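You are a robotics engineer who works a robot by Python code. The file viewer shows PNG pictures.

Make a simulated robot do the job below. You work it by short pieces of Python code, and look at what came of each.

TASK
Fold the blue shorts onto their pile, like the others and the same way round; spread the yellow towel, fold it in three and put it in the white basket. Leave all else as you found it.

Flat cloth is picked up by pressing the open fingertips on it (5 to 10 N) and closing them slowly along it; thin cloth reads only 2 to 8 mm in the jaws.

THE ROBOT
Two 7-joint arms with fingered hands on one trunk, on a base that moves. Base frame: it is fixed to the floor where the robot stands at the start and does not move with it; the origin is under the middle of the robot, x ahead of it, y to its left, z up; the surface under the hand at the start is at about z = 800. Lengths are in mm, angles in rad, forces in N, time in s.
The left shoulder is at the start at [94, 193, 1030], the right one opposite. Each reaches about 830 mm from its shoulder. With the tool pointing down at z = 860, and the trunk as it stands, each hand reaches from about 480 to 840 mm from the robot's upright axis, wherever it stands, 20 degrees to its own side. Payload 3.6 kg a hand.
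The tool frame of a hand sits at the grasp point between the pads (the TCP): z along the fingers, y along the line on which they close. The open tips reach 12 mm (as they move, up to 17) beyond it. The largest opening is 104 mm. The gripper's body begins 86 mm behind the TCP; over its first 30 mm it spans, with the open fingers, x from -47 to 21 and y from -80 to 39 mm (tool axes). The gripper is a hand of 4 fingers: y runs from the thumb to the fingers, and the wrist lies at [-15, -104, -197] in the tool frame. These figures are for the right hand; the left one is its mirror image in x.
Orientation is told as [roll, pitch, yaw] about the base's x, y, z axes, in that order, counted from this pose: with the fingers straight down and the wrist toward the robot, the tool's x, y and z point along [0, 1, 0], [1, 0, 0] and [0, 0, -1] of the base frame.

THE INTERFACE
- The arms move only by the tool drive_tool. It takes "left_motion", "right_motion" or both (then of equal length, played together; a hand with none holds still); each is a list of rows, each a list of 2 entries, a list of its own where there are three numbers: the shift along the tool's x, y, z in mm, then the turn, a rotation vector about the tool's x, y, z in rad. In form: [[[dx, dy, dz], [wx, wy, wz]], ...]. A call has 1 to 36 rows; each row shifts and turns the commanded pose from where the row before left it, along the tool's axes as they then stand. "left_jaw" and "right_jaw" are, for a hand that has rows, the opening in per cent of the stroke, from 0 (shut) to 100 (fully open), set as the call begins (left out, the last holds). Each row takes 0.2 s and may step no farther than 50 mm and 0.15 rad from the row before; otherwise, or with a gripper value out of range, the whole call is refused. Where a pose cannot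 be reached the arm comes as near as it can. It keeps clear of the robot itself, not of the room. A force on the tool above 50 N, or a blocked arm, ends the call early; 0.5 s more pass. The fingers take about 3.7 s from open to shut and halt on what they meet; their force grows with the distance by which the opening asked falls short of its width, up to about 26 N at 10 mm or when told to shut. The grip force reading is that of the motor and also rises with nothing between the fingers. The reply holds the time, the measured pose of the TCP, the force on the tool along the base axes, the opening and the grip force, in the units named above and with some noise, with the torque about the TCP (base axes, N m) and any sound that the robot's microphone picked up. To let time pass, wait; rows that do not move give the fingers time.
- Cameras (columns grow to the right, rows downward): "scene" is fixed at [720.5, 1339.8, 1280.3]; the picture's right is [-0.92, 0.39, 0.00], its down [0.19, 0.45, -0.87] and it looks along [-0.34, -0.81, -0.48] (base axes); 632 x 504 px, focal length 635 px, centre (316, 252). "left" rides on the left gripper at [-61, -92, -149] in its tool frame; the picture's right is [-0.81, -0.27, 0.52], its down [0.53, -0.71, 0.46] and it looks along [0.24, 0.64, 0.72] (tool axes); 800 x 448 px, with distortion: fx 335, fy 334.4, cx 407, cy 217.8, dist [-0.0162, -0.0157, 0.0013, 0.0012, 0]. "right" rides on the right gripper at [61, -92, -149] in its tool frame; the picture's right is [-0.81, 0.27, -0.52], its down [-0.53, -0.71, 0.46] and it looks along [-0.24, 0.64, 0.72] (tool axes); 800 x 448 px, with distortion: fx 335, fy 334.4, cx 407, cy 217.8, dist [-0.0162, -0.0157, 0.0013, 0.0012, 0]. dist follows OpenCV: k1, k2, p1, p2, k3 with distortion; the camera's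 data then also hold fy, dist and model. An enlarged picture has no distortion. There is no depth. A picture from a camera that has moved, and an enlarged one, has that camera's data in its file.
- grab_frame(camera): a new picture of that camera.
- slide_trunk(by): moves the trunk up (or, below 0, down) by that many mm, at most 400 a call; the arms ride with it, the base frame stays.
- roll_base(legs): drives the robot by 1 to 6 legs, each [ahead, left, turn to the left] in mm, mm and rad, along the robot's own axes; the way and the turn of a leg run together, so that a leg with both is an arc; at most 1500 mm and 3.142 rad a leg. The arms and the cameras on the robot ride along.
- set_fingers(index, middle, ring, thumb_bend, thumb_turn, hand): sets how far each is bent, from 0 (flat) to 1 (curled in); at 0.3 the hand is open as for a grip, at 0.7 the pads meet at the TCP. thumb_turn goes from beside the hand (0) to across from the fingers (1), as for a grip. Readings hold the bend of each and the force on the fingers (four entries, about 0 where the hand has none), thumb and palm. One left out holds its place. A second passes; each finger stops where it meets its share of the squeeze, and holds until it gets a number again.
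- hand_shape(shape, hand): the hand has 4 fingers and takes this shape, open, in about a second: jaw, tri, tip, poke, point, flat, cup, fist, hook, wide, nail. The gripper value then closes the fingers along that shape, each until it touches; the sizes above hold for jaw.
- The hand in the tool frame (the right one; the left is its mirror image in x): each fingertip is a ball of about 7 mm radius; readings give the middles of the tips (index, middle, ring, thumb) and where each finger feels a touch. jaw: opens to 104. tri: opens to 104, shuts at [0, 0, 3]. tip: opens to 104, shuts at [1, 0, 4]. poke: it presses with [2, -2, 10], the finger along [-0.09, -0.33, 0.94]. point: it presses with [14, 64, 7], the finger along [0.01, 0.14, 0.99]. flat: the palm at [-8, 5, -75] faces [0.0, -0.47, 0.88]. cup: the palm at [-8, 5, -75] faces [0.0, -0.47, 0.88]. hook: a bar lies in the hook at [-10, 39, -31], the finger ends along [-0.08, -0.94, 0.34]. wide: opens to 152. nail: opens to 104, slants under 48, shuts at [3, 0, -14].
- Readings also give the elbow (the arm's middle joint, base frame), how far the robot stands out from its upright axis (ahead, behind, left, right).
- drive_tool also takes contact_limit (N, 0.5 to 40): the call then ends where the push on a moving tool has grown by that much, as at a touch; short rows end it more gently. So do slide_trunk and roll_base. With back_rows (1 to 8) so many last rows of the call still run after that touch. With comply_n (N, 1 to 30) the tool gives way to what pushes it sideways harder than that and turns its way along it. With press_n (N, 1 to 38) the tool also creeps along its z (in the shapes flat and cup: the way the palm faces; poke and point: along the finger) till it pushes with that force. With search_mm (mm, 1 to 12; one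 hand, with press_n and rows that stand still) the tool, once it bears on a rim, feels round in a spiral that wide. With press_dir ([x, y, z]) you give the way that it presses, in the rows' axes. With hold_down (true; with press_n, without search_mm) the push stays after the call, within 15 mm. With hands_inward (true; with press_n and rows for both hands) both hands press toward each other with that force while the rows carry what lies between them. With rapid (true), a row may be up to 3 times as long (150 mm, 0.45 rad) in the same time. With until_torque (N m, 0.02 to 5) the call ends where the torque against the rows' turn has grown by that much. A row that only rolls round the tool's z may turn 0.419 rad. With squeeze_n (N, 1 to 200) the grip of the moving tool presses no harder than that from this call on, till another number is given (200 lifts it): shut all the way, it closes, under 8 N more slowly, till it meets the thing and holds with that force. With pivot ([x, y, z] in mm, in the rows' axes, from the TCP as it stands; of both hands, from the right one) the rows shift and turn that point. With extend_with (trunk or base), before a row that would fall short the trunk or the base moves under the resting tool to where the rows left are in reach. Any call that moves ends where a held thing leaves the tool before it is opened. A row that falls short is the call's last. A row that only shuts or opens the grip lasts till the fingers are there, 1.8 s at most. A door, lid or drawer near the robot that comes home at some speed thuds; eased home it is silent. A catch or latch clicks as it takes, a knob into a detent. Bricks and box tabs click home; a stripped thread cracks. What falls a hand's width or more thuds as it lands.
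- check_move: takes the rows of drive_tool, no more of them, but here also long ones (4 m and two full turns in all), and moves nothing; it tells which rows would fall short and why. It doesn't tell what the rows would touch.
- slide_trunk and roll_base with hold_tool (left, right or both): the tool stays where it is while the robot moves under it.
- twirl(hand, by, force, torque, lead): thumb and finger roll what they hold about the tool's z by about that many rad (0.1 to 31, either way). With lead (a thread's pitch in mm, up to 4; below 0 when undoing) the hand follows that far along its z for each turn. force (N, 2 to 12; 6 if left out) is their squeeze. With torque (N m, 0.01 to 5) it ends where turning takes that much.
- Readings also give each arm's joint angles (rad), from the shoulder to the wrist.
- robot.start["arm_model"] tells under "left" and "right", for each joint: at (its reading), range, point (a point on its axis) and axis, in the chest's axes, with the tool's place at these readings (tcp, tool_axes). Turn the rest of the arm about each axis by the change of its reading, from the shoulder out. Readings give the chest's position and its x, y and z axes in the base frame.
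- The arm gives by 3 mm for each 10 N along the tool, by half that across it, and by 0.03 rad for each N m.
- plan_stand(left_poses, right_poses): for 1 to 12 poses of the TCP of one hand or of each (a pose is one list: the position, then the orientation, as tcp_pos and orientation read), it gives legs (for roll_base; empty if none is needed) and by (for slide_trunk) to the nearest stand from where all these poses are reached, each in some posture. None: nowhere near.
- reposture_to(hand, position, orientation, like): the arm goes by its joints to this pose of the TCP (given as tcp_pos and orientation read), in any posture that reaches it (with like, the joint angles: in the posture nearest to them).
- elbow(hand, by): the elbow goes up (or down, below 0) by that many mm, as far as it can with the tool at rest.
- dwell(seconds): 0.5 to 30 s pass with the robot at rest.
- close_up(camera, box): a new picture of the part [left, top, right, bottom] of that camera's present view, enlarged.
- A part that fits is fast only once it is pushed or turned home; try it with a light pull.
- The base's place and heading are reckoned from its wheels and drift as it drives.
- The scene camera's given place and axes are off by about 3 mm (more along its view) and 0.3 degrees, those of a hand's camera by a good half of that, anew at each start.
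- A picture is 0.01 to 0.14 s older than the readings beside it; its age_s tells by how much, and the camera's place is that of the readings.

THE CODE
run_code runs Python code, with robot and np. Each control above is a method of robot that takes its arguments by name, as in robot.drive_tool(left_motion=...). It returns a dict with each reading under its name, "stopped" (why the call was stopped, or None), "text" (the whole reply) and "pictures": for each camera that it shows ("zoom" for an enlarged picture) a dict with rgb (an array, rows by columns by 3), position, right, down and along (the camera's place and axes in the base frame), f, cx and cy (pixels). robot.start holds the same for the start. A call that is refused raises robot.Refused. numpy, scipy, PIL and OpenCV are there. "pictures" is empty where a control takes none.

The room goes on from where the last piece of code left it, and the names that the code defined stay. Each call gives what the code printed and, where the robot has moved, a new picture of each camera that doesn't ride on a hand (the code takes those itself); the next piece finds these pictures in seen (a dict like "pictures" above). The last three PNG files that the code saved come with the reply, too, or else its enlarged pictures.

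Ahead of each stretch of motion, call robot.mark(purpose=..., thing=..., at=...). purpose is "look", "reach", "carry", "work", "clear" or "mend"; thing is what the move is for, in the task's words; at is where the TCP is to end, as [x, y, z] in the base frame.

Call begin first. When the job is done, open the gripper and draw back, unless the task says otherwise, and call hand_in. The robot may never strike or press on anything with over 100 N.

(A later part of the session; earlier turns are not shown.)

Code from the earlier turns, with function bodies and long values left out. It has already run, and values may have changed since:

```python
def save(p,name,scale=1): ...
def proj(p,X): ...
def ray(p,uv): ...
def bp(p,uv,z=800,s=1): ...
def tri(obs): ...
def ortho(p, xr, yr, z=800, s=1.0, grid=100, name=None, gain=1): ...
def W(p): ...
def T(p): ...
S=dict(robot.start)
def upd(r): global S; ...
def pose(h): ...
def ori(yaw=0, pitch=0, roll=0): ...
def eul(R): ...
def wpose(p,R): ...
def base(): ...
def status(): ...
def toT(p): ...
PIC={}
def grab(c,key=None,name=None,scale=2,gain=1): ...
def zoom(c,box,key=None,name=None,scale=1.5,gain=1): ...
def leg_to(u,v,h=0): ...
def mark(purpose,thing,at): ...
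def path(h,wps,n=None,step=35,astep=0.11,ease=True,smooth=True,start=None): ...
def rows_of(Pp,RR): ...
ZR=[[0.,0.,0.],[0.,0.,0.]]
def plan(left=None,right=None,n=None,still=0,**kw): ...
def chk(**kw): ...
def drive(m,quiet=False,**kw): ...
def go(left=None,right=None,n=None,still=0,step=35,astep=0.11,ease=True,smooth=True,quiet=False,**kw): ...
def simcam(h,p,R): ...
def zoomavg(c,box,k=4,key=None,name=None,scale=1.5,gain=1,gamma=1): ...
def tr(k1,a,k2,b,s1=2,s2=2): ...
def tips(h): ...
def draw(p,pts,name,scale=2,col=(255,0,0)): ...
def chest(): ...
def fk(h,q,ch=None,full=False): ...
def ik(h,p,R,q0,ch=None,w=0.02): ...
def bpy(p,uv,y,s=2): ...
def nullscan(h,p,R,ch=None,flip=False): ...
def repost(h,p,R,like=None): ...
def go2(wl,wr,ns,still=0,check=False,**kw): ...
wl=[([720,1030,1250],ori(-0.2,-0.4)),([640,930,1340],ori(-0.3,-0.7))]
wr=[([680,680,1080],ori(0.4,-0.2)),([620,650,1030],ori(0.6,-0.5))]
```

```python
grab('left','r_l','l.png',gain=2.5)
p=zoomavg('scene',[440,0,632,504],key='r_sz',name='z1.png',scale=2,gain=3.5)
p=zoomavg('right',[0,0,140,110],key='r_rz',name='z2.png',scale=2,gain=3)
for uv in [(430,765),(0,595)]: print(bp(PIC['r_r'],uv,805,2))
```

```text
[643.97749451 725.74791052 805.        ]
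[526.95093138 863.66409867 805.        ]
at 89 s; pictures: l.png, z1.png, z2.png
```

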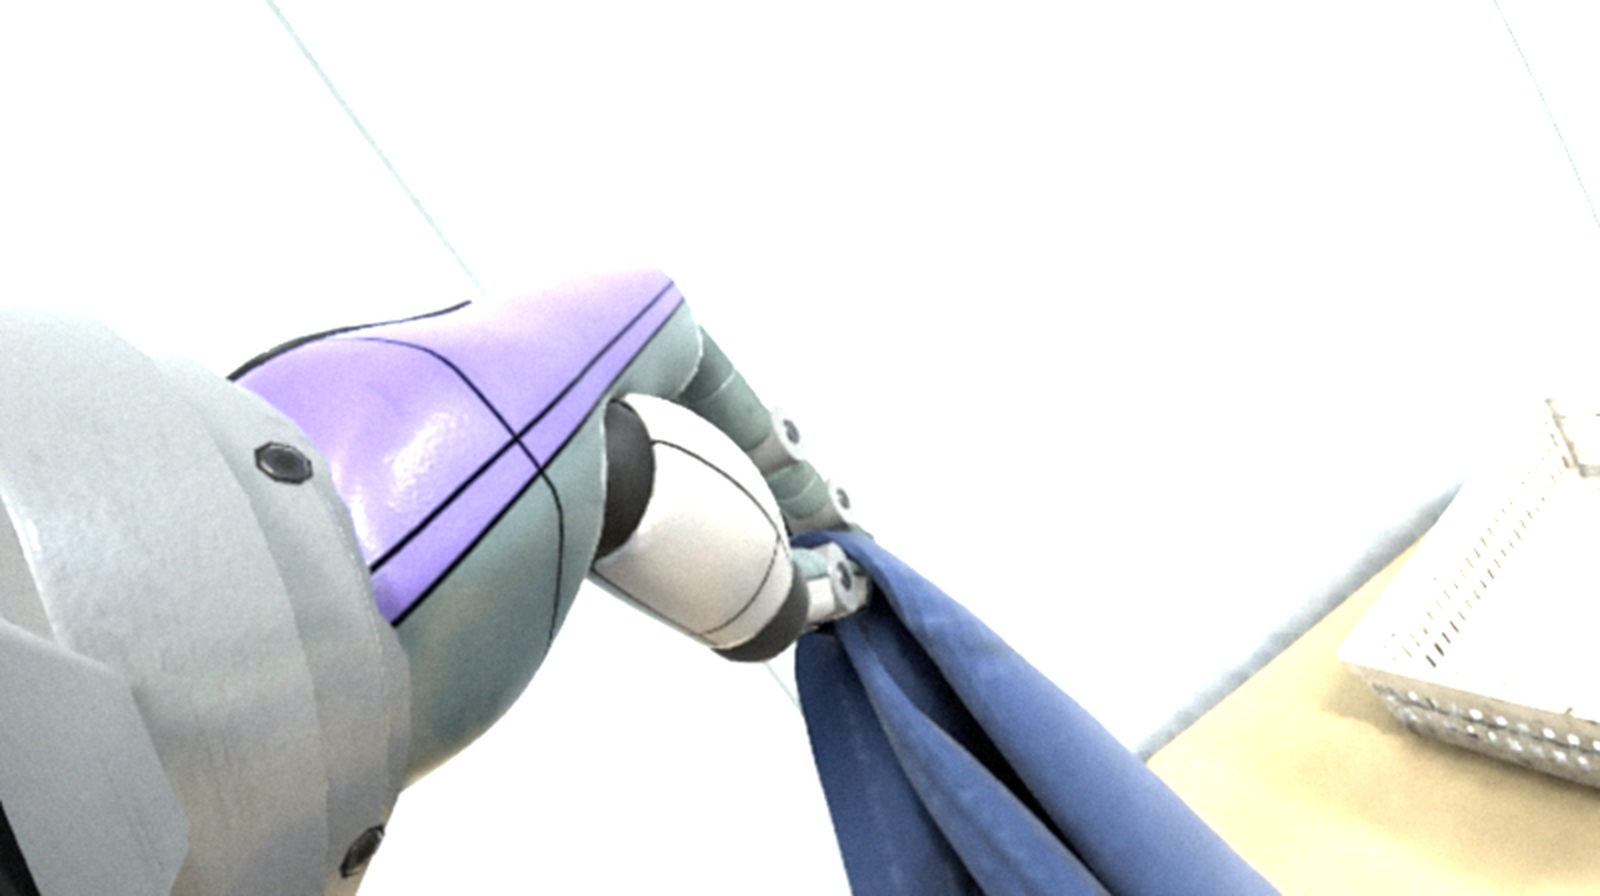

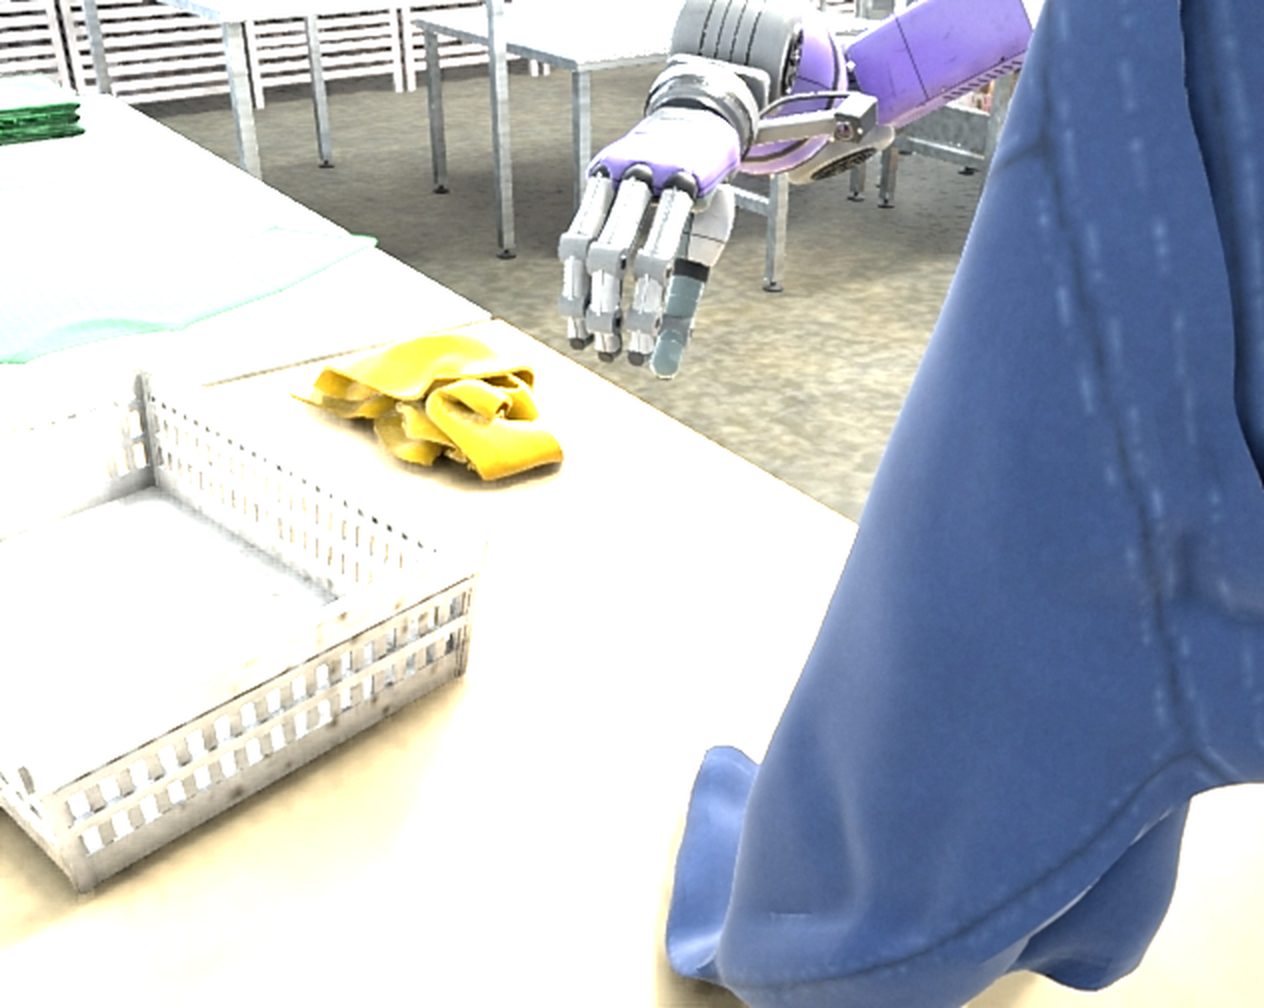

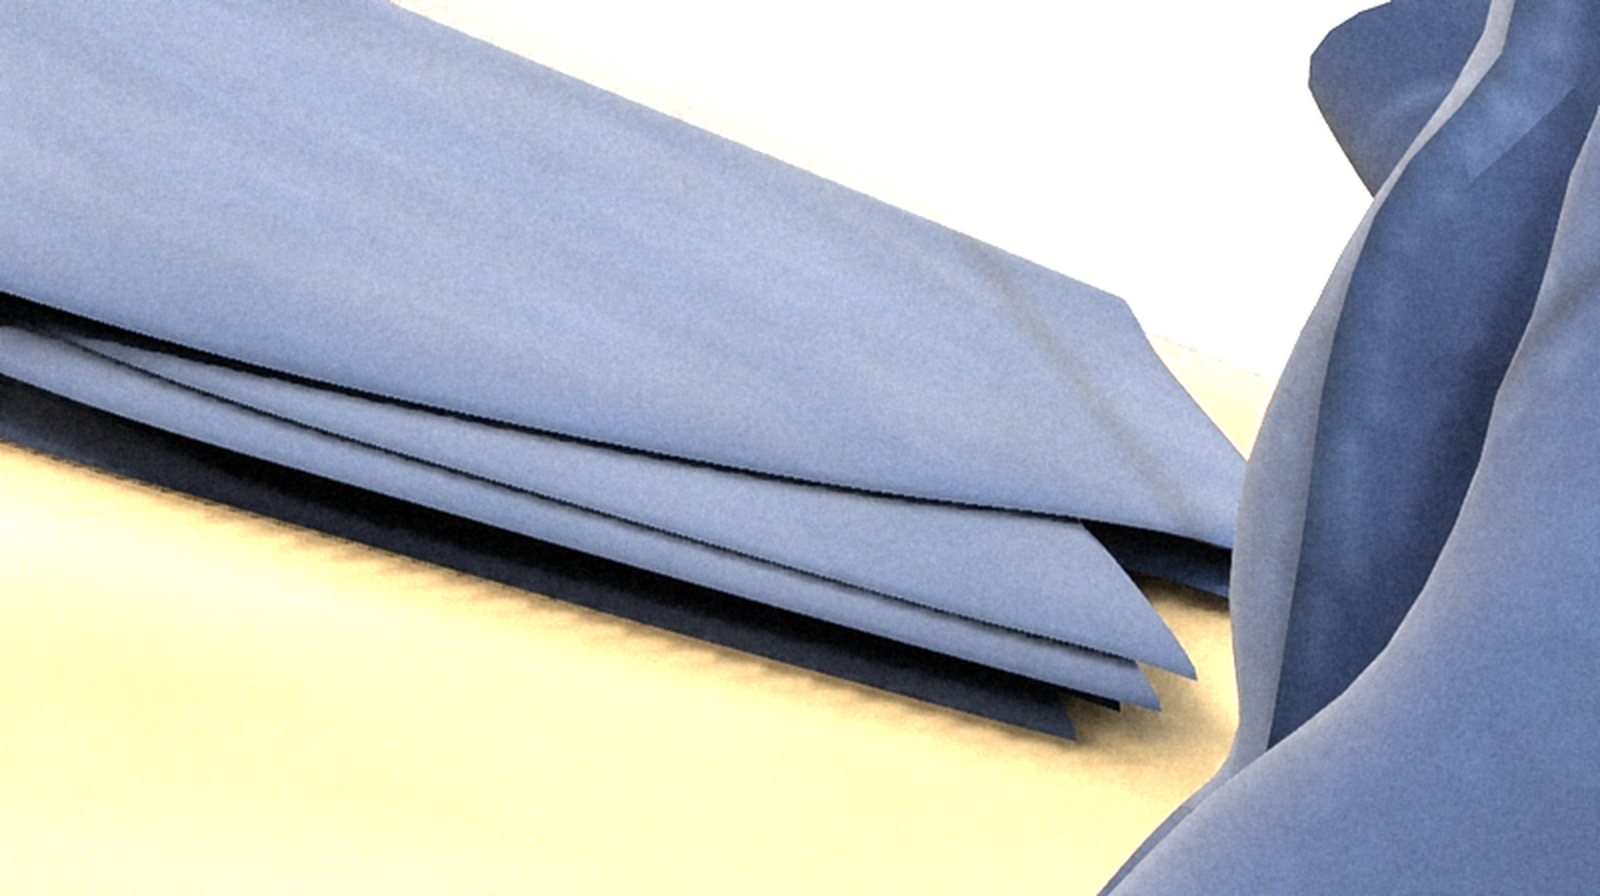

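```python
wl=[([770,860,1270],ori(-0.5,-0.6)),([785,890,1140],ori(-0.4,-0.4)),([730,1000,1060],ori(-0.2,-0.25))]
wr=[([640,660,1030],ori(0.55,-0.4)),([660,680,1020],ori(0.5,-0.25)),([690,720,1000],ori(0.5,-0.1))]
mark('work','blue shorts',wl[-1][0])
go2(wl,wr,[6,6,6])
grab('right','s_r','r.png',gain=2.5);grab('left','s_l','l.png',gain=2.2)
```

```text
t 93.4 stopped None base [ 7.68510e+01  7.97251e+02 -1.00000e-03] trunk [-460.0, 77.0]
left [ 731.9  999.8 1060.3] rpy [-0.002 -0.253 -0.203] F [ 0.3 -0.1 -0.7] w 0.0 gf 26.1 ff [0.0, 0.0, 0.1, 0.0, 0.0, 0.0] elb [ 357. 1124. 1068.] q [ 1.25  0.48 -0.37  1.57  0.6  -1.34  0.17]
right [ 690.3  720.9 1000.5] rpy [ 0.004 -0.096  0.499] F [0.  0.1 0. ] w 47.4 gf 0.0 ff [0.0, 0.0, 0.1, 0.0, 0.1, 0.0] elb [ 374.  486. 1083.] q [ 1.35  0.45 -0.76  1.56  0.8  -1.27  0.23]
at 94 s; pictures: scene, r.png, l.png
```

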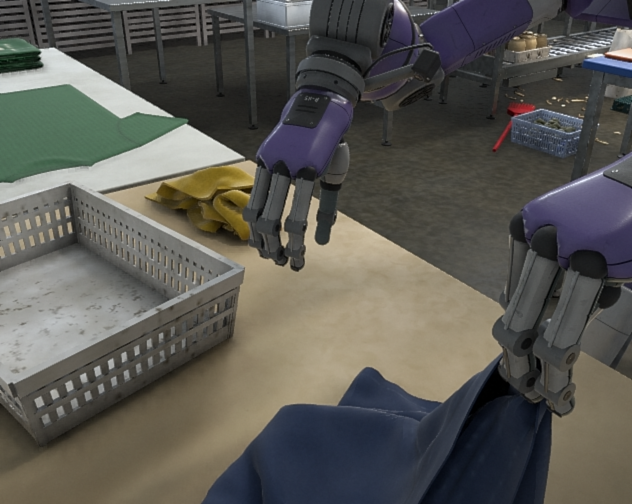

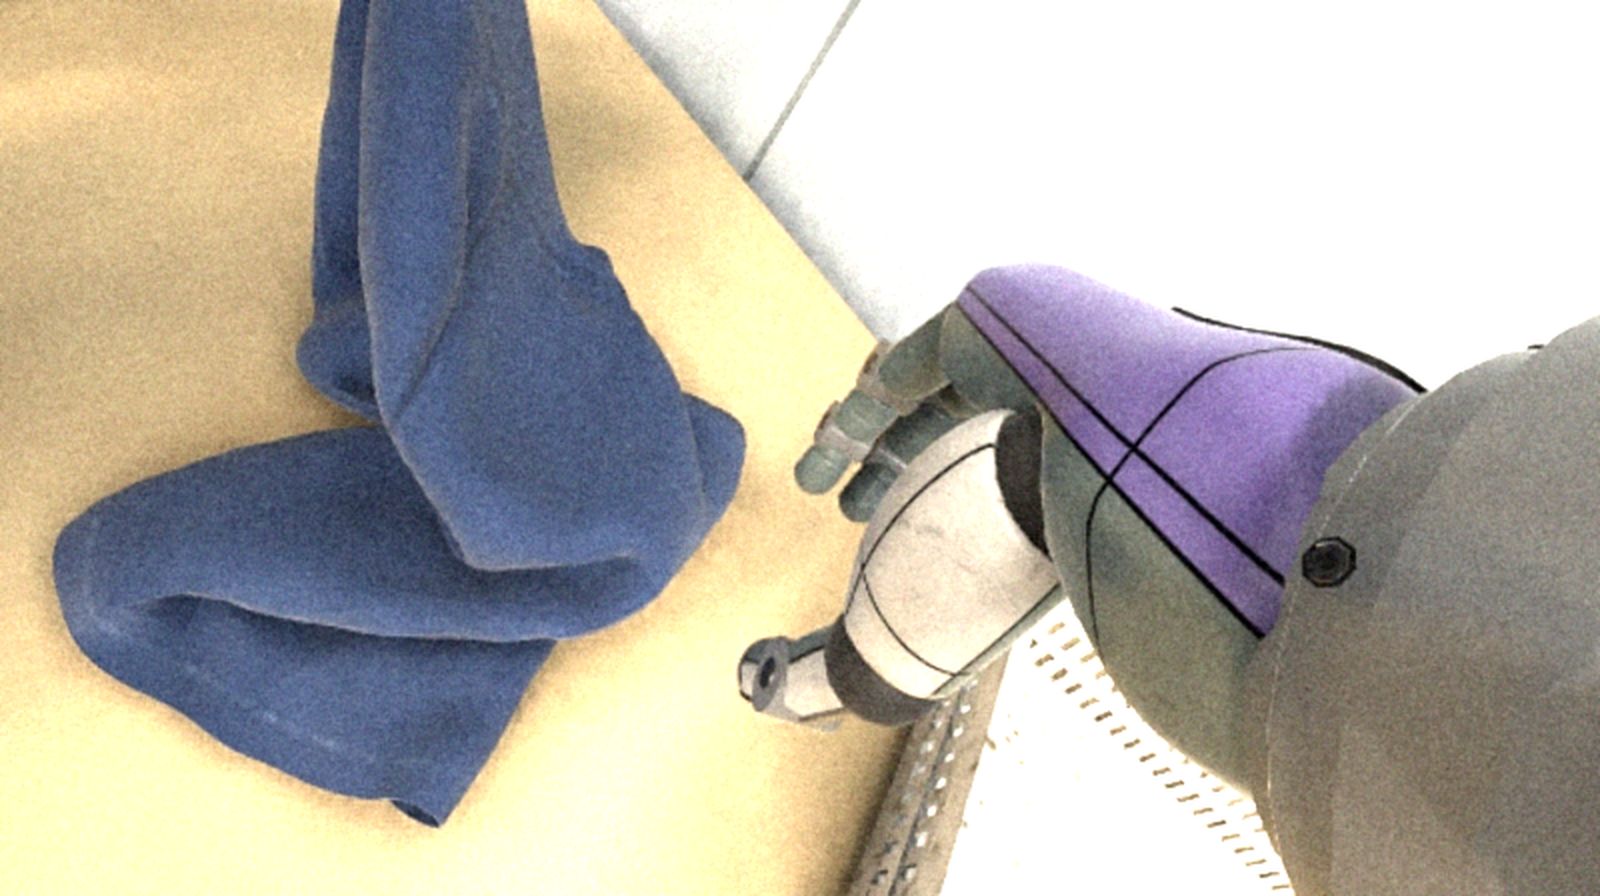

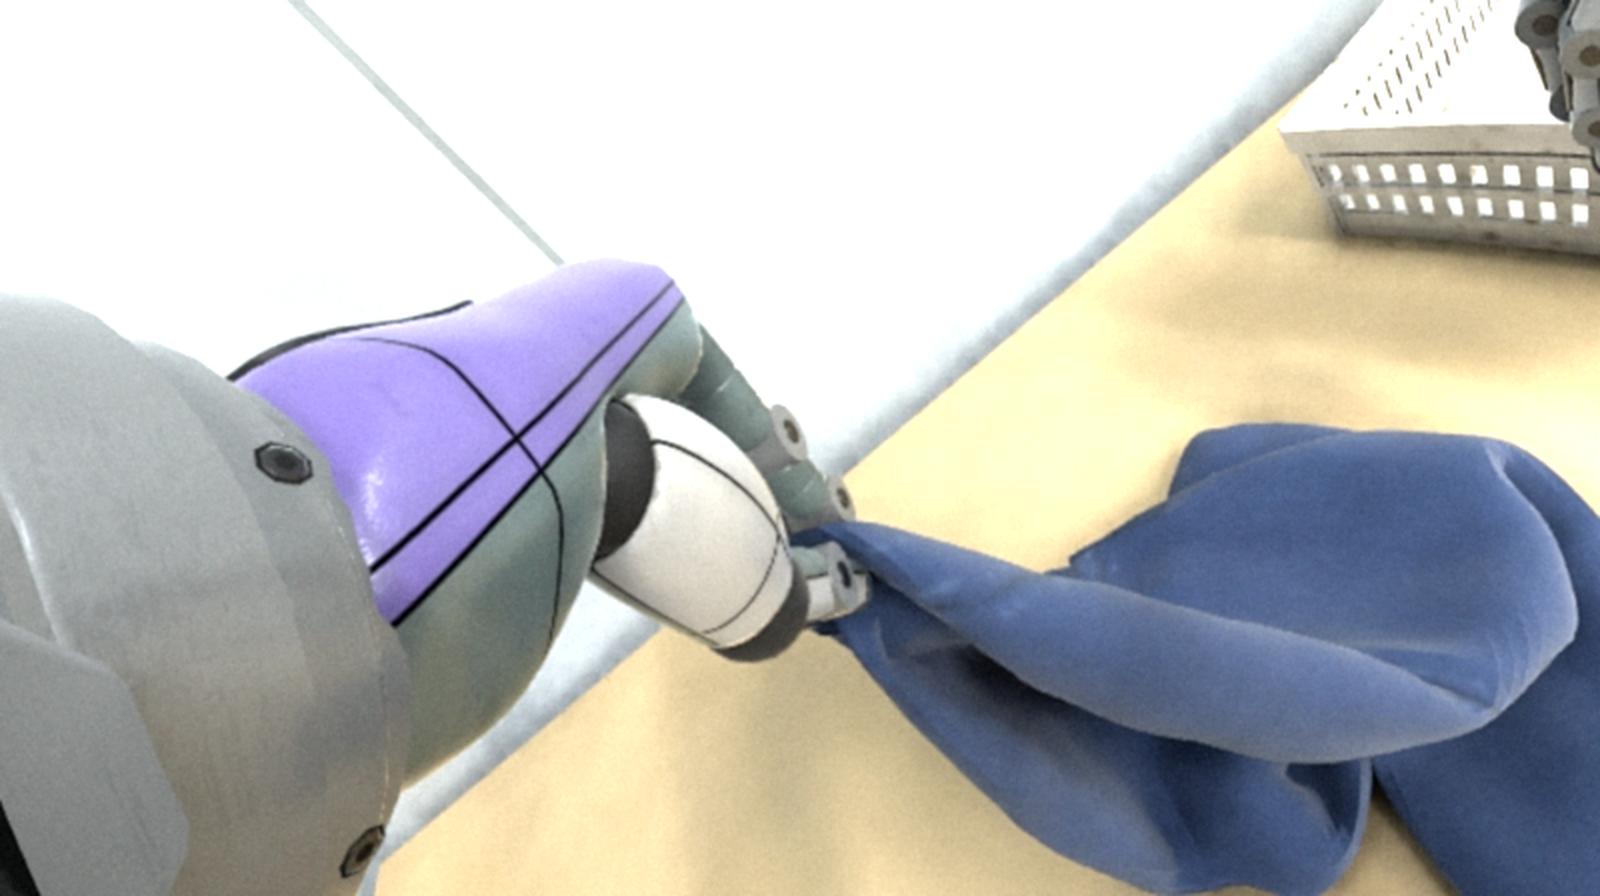

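```python
print(tr('s_r',(606,252),'s_l',(1072,555)),tr('s_r',(742,435),'s_l',(1200,432)))
p=zoomavg('right',[220,60,380,240],key='s_rz',name='z1.png',scale=2,gain=3.3,k=8)
p=zoomavg('left',[490,200,680,330],key='s_lz',name='z2.png',scale=2,gain=3)
```

```text
([818.0, 928.0, 879.0], 1.5) ([873.0, 810.0, 820.0], 2.0)
at 94 s; pictures: z1.png, z2.png
```

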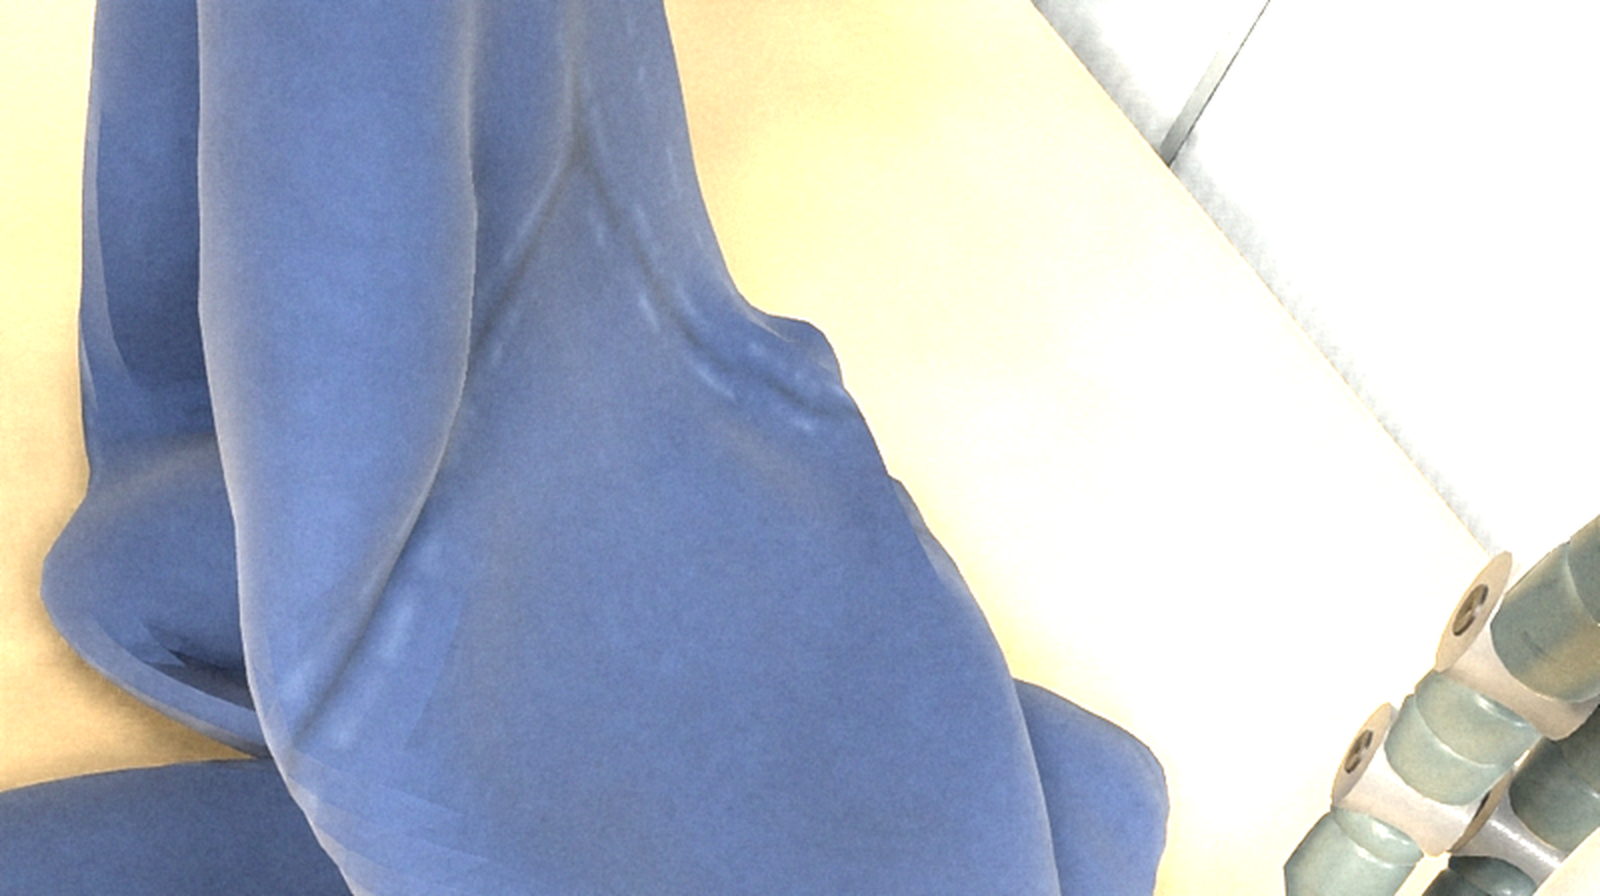

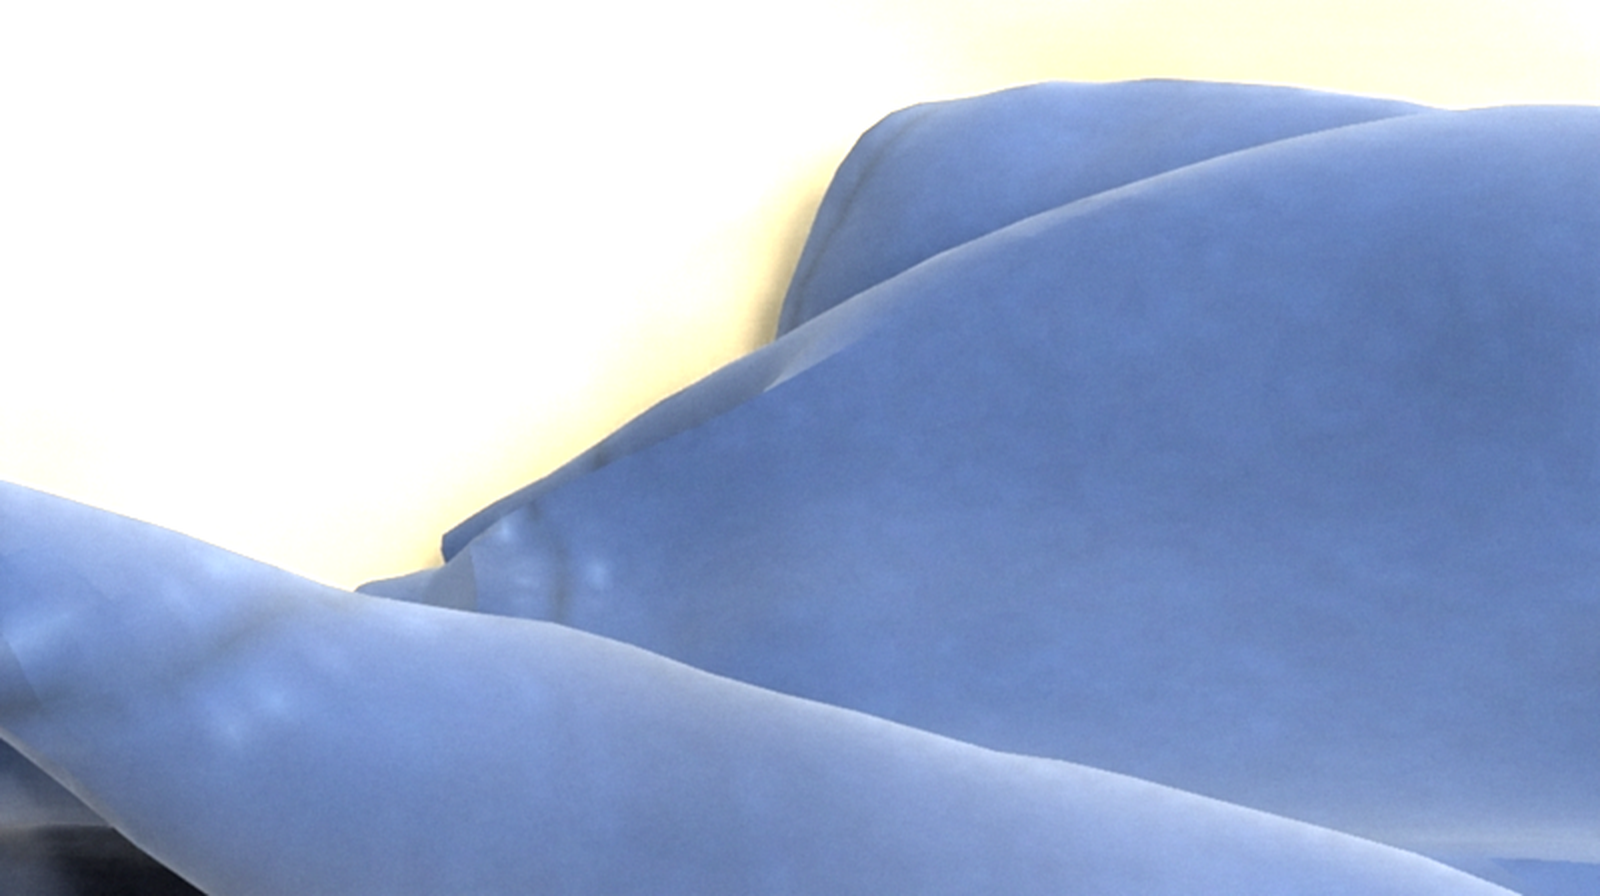

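```python
wl=[([660,1090,1000],ori(0.0,-0.1)),([590,1170,930],ori(0.2,0))]
wr=[([720,760,985],ori(0.6,-0.1)),([740,800,960],ori(0.7,-0.05))]
mark('work','blue shorts',wl[-1][0])
go2(wl,wr,[5,5])
grab('right','t_r','r.png',gain=2.5);grab('left','t_l','l.png',gain=2.2)
```

```text
t 96.4 stopped None base [ 7.68510e+01  7.97251e+02 -1.00000e-03] trunk [-460.0, 77.0]
left [ 589.4 1170.3  930.6] rpy [0.005 0.002 0.202] F [ 0.4 -0.4 -0.7] w 0.0 gf 25.8 ff [0.0, 0.0, 0.0, 0.1, 0.1, 0.0] elb [ 218. 1210. 1027.] q [ 0.68  0.79 -0.07  1.83  0.59 -1.41  0.42]
right [739.7 799.8 959.9] rpy [ 0.002 -0.052  0.701] F [ 0.1 -0.1 -0.3] w 47.4 gf 0.0 ff [0.1, 0.0, 0.1, 0.0, 0.1, 0.0] elb [ 411.  577. 1106.] q [ 1.48  0.16 -0.83  1.01  0.9  -1.1  -0.14]
at 97 s; pictures: scene, r.png, l.png
```

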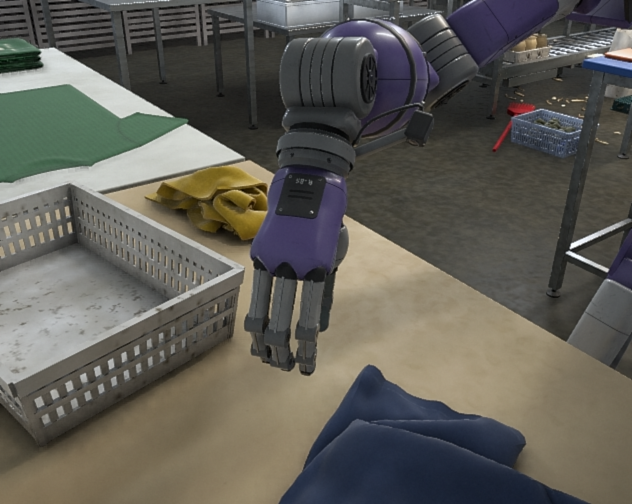

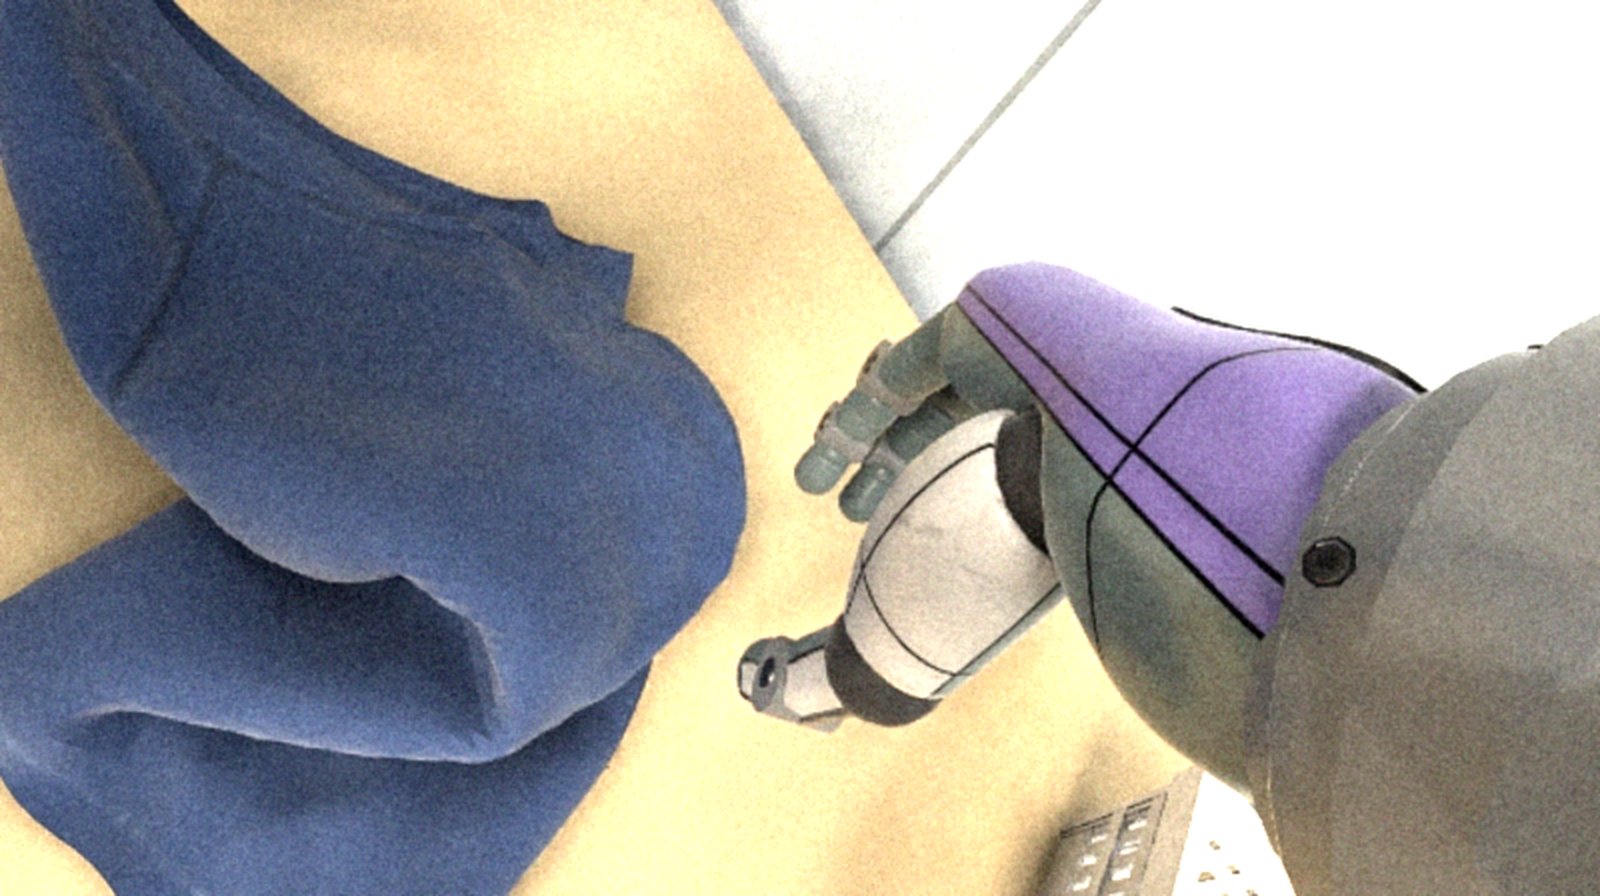

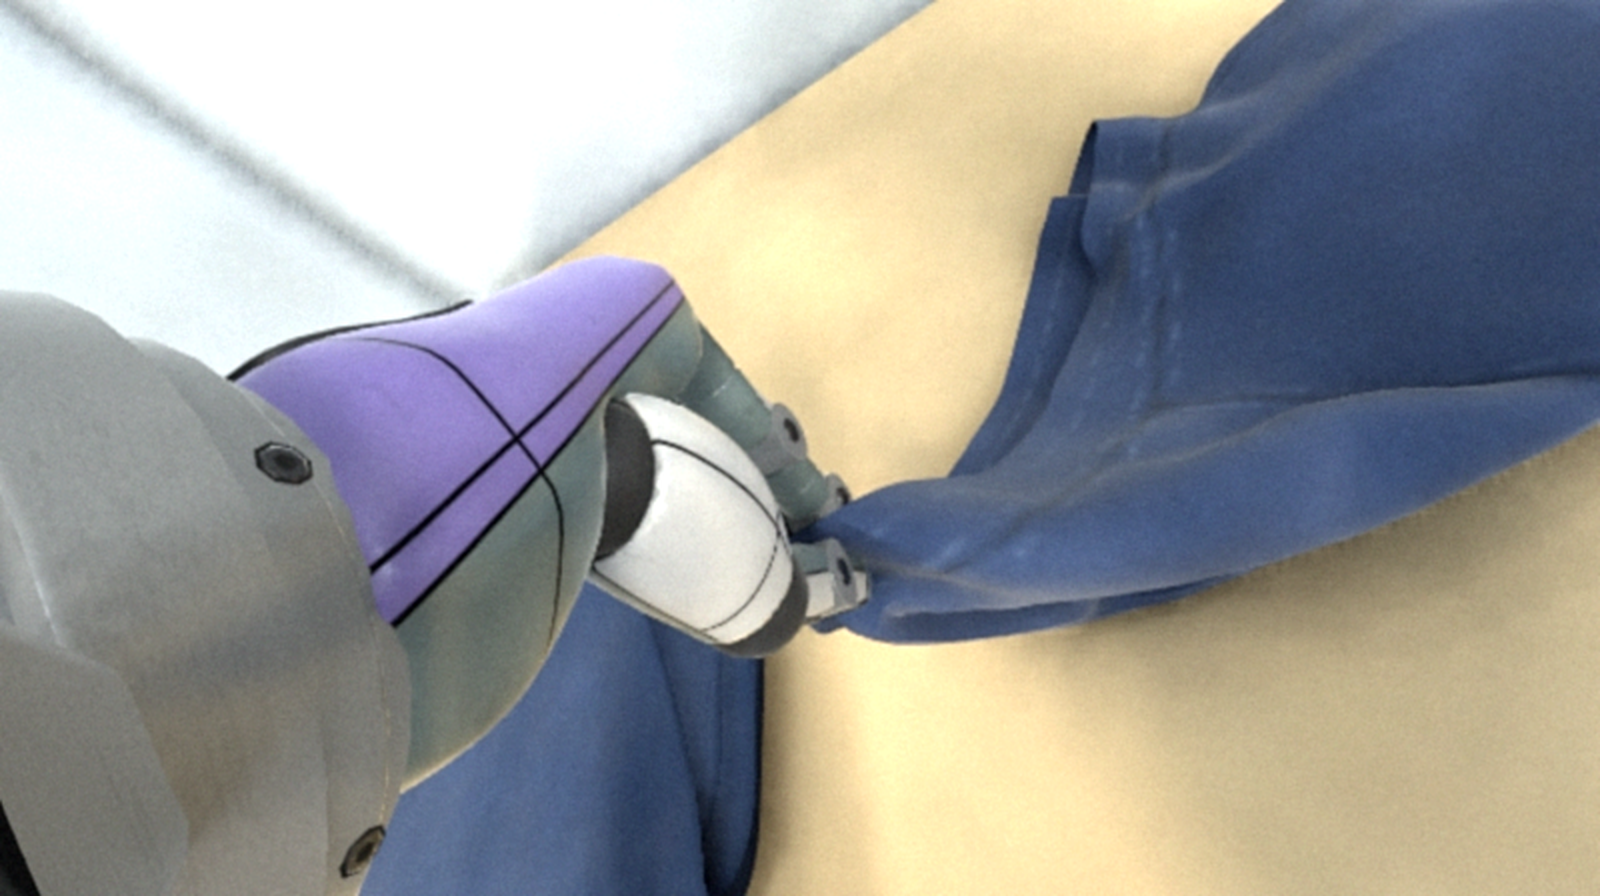

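```python
print(tr('t_r',(632,254),'t_l',(1095,122)),tr('t_r',(545,202),'t_l',(1052,198)),tr('t_r',(622,322),'t_l',(1192,113)))
p=zoomavg('right',[220,70,380,200],key='t_rz',name='z1.png',scale=2,gain=3.5,k=8)
p=zoomavg('left',[480,30,660,200],key='t_lz',name='z2.png',scale=2,gain=3)
```

```text
([840.0, 1031.0, 820.0], 0.3) ([798.0, 1067.0, 823.0], 0.1) ([820.0, 989.0, 810.0], 0.8)
at 97 s; pictures: z1.png, z2.png
```

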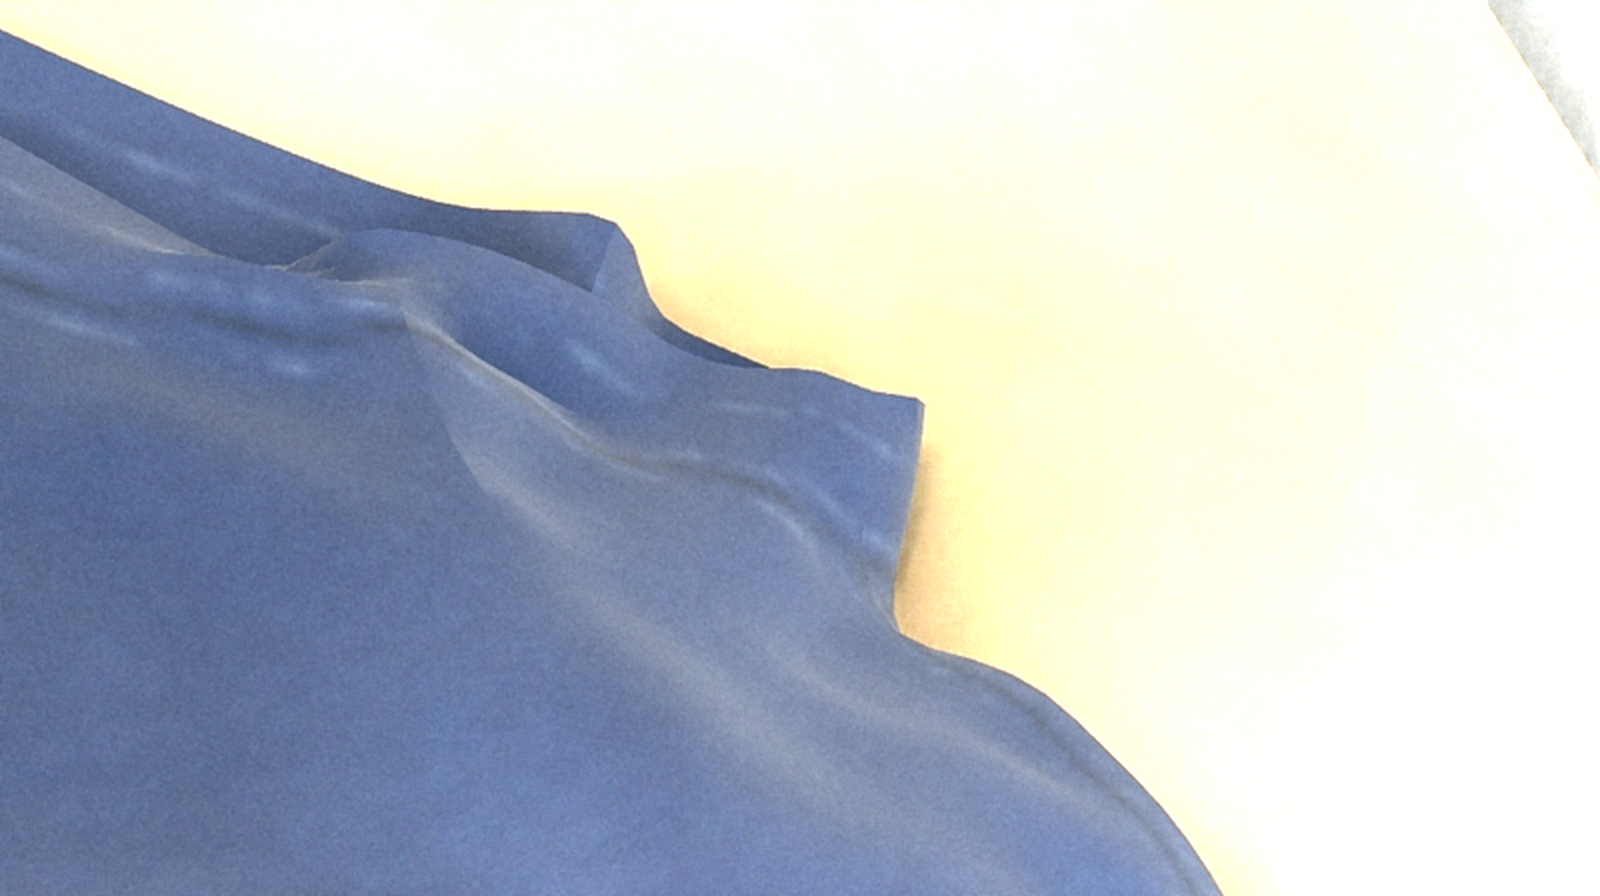

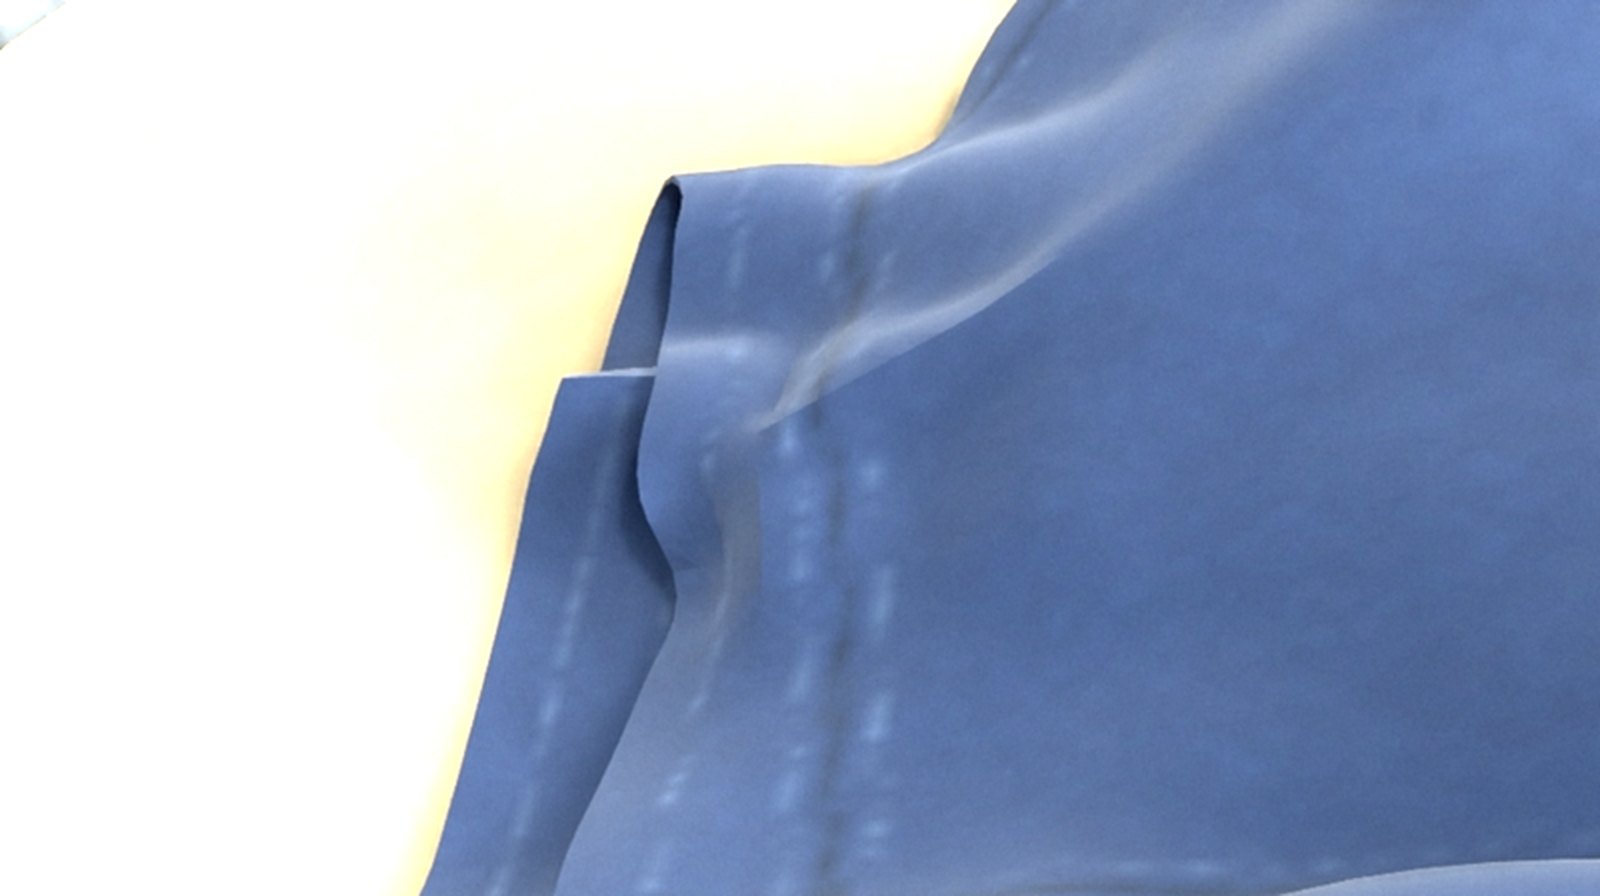

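```python
g=np.array([816,1020,812.]);Rg=ori(0.95,-0.15)
c,C=chest();bu,bv,bh=base()
for du,dv in [(130,1000),(140,1020),(120,1050)]:
    ch=(c+np.array([du-bu,dv-bv,0]),C)
    print(du,dv,[np.round(x,2) for x in ik('right',g,Rg,np.array(S['right_joint angles']),ch)],[np.round(x,2) for x in ik('left',*pose('left'),np.array(S['left_joint angles']),ch)])
```

```text
130 1000 [array([ 1.47, -0.11, -0.55,  0.2 ,  1.21, -0.73, -1.16]), np.float64(19.42), np.float64(0.04)] [array([ 0.73,  0.46, -0.43,  2.2 ,  0.17, -1.79,  0.74]), np.float64(0.02), np.float64(0.0)]
140 1020 [array([ 1.47, -0.08, -0.54,  0.2 ,  1.23, -0.77, -1.19]), np.float64(10.19), np.float64(0.02)] [array([ 0.73,  0.42, -0.47,  2.23,  0.12, -1.84,  0.77]), np.float64(0.02), np.float64(0.0)]
120 1050 [array([ 1.48, -0.03, -0.51,  0.2 ,  1.24, -0.79, -1.24]), np.float64(21.72), np.float64(0.04)] [array([ 0.8 ,  0.33, -0.54,  2.13,  0.07, -1.84,  0.77]), np.float64(0.02), np.float64(0.0)]
at 97 s; pictures: none, as the robot has not moved
```

```python
mark('reach','blue shorts',[790,1000,960])
r=upd(robot.roll_base(legs=[leg_to(115,1010)],hold_tool='left'));status()
r=upd(robot.slide_trunk(by=-130,hold_tool='both'));status()
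print(S['chest position'],np.round(fk('right',np.array(S['right_joint angles']),full=True)[2][1]))
Rg=ori(0.95)
chk(right=[(g+[0,0,55],Rg),(g,Rg)])
grab('right','u_r','r.png',gain=2.5);grab('left','u_l','l.png',gain=2.2)
```

```text
t 101.7 stopped None base [1.103640e+02 1.006851e+03 5.000000e-03] trunk [-460.0, 76.0]
left [ 587.2 1168.5  930.5] rpy [0.007 0.004 0.207] F [ 0.7 -0.2 -0.6] w 0.0 gf 26.3 ff [0.0, 0.0, 0.1, 0.0, 0.1, 0.0] elb [ 296. 1324.  979.] q [ 0.79  0.45 -0.48  2.14  0.18 -1.78  0.77]
right [ 776.7 1012.4  959.7] rpy [ 0.002 -0.054  0.706] F [ 0.1 -0.1 -0.1] w 47.4 gf 0.0 ff [0.1, 0.0, 0.0, 0.0, 0.0, 0.0] elb [ 449.  788. 1107.] q [ 1.48  0.16 -0.83  1.    0.9  -1.1  -0.14]
t 104.7 stopped None base [1.103860e+02 1.006949e+03 5.000000e-03] trunk [-330.0, 206.0]
left [ 587.1 1168.7  931.2] rpy [0.007 0.002 0.209] F [ 0.5 -0.3 -0.6] w 0.0 gf 26.0 ff [0.0, 0.0, 0.0, 0.1, 0.0, 0.0] elb [ 403. 1394.  978.] q [ 1.54  0.74 -0.76  2.31  0.74 -2.01  1.2 ]
right [ 776.5 1012.6  961. ] rpy [ 0.002 -0.054  0.706] F [0.1 0.1 0. ] w 47.4 gf 0.0 ff [0.1, 0.0, 0.0, 0.1, 0.0, 0.0] elb [ 491.  774. 1019.] q [ 1.81  0.2  -0.74  1.24  0.92 -1.41  0.02]
[-47.3, 1020.1, 1110.0] [ 191.  814. 1099.]
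6 rows: every row is in reach
right fingertips at the last pose, as now bent (base frame): [[584.0, 1203.0, 807.0], [599.0, 1195.0, 807.0], [614.0, 1190.0, 811.0], [565.0, 1143.0, 808.0]]
at 105 s; pictures: scene, r.png, l.png
```

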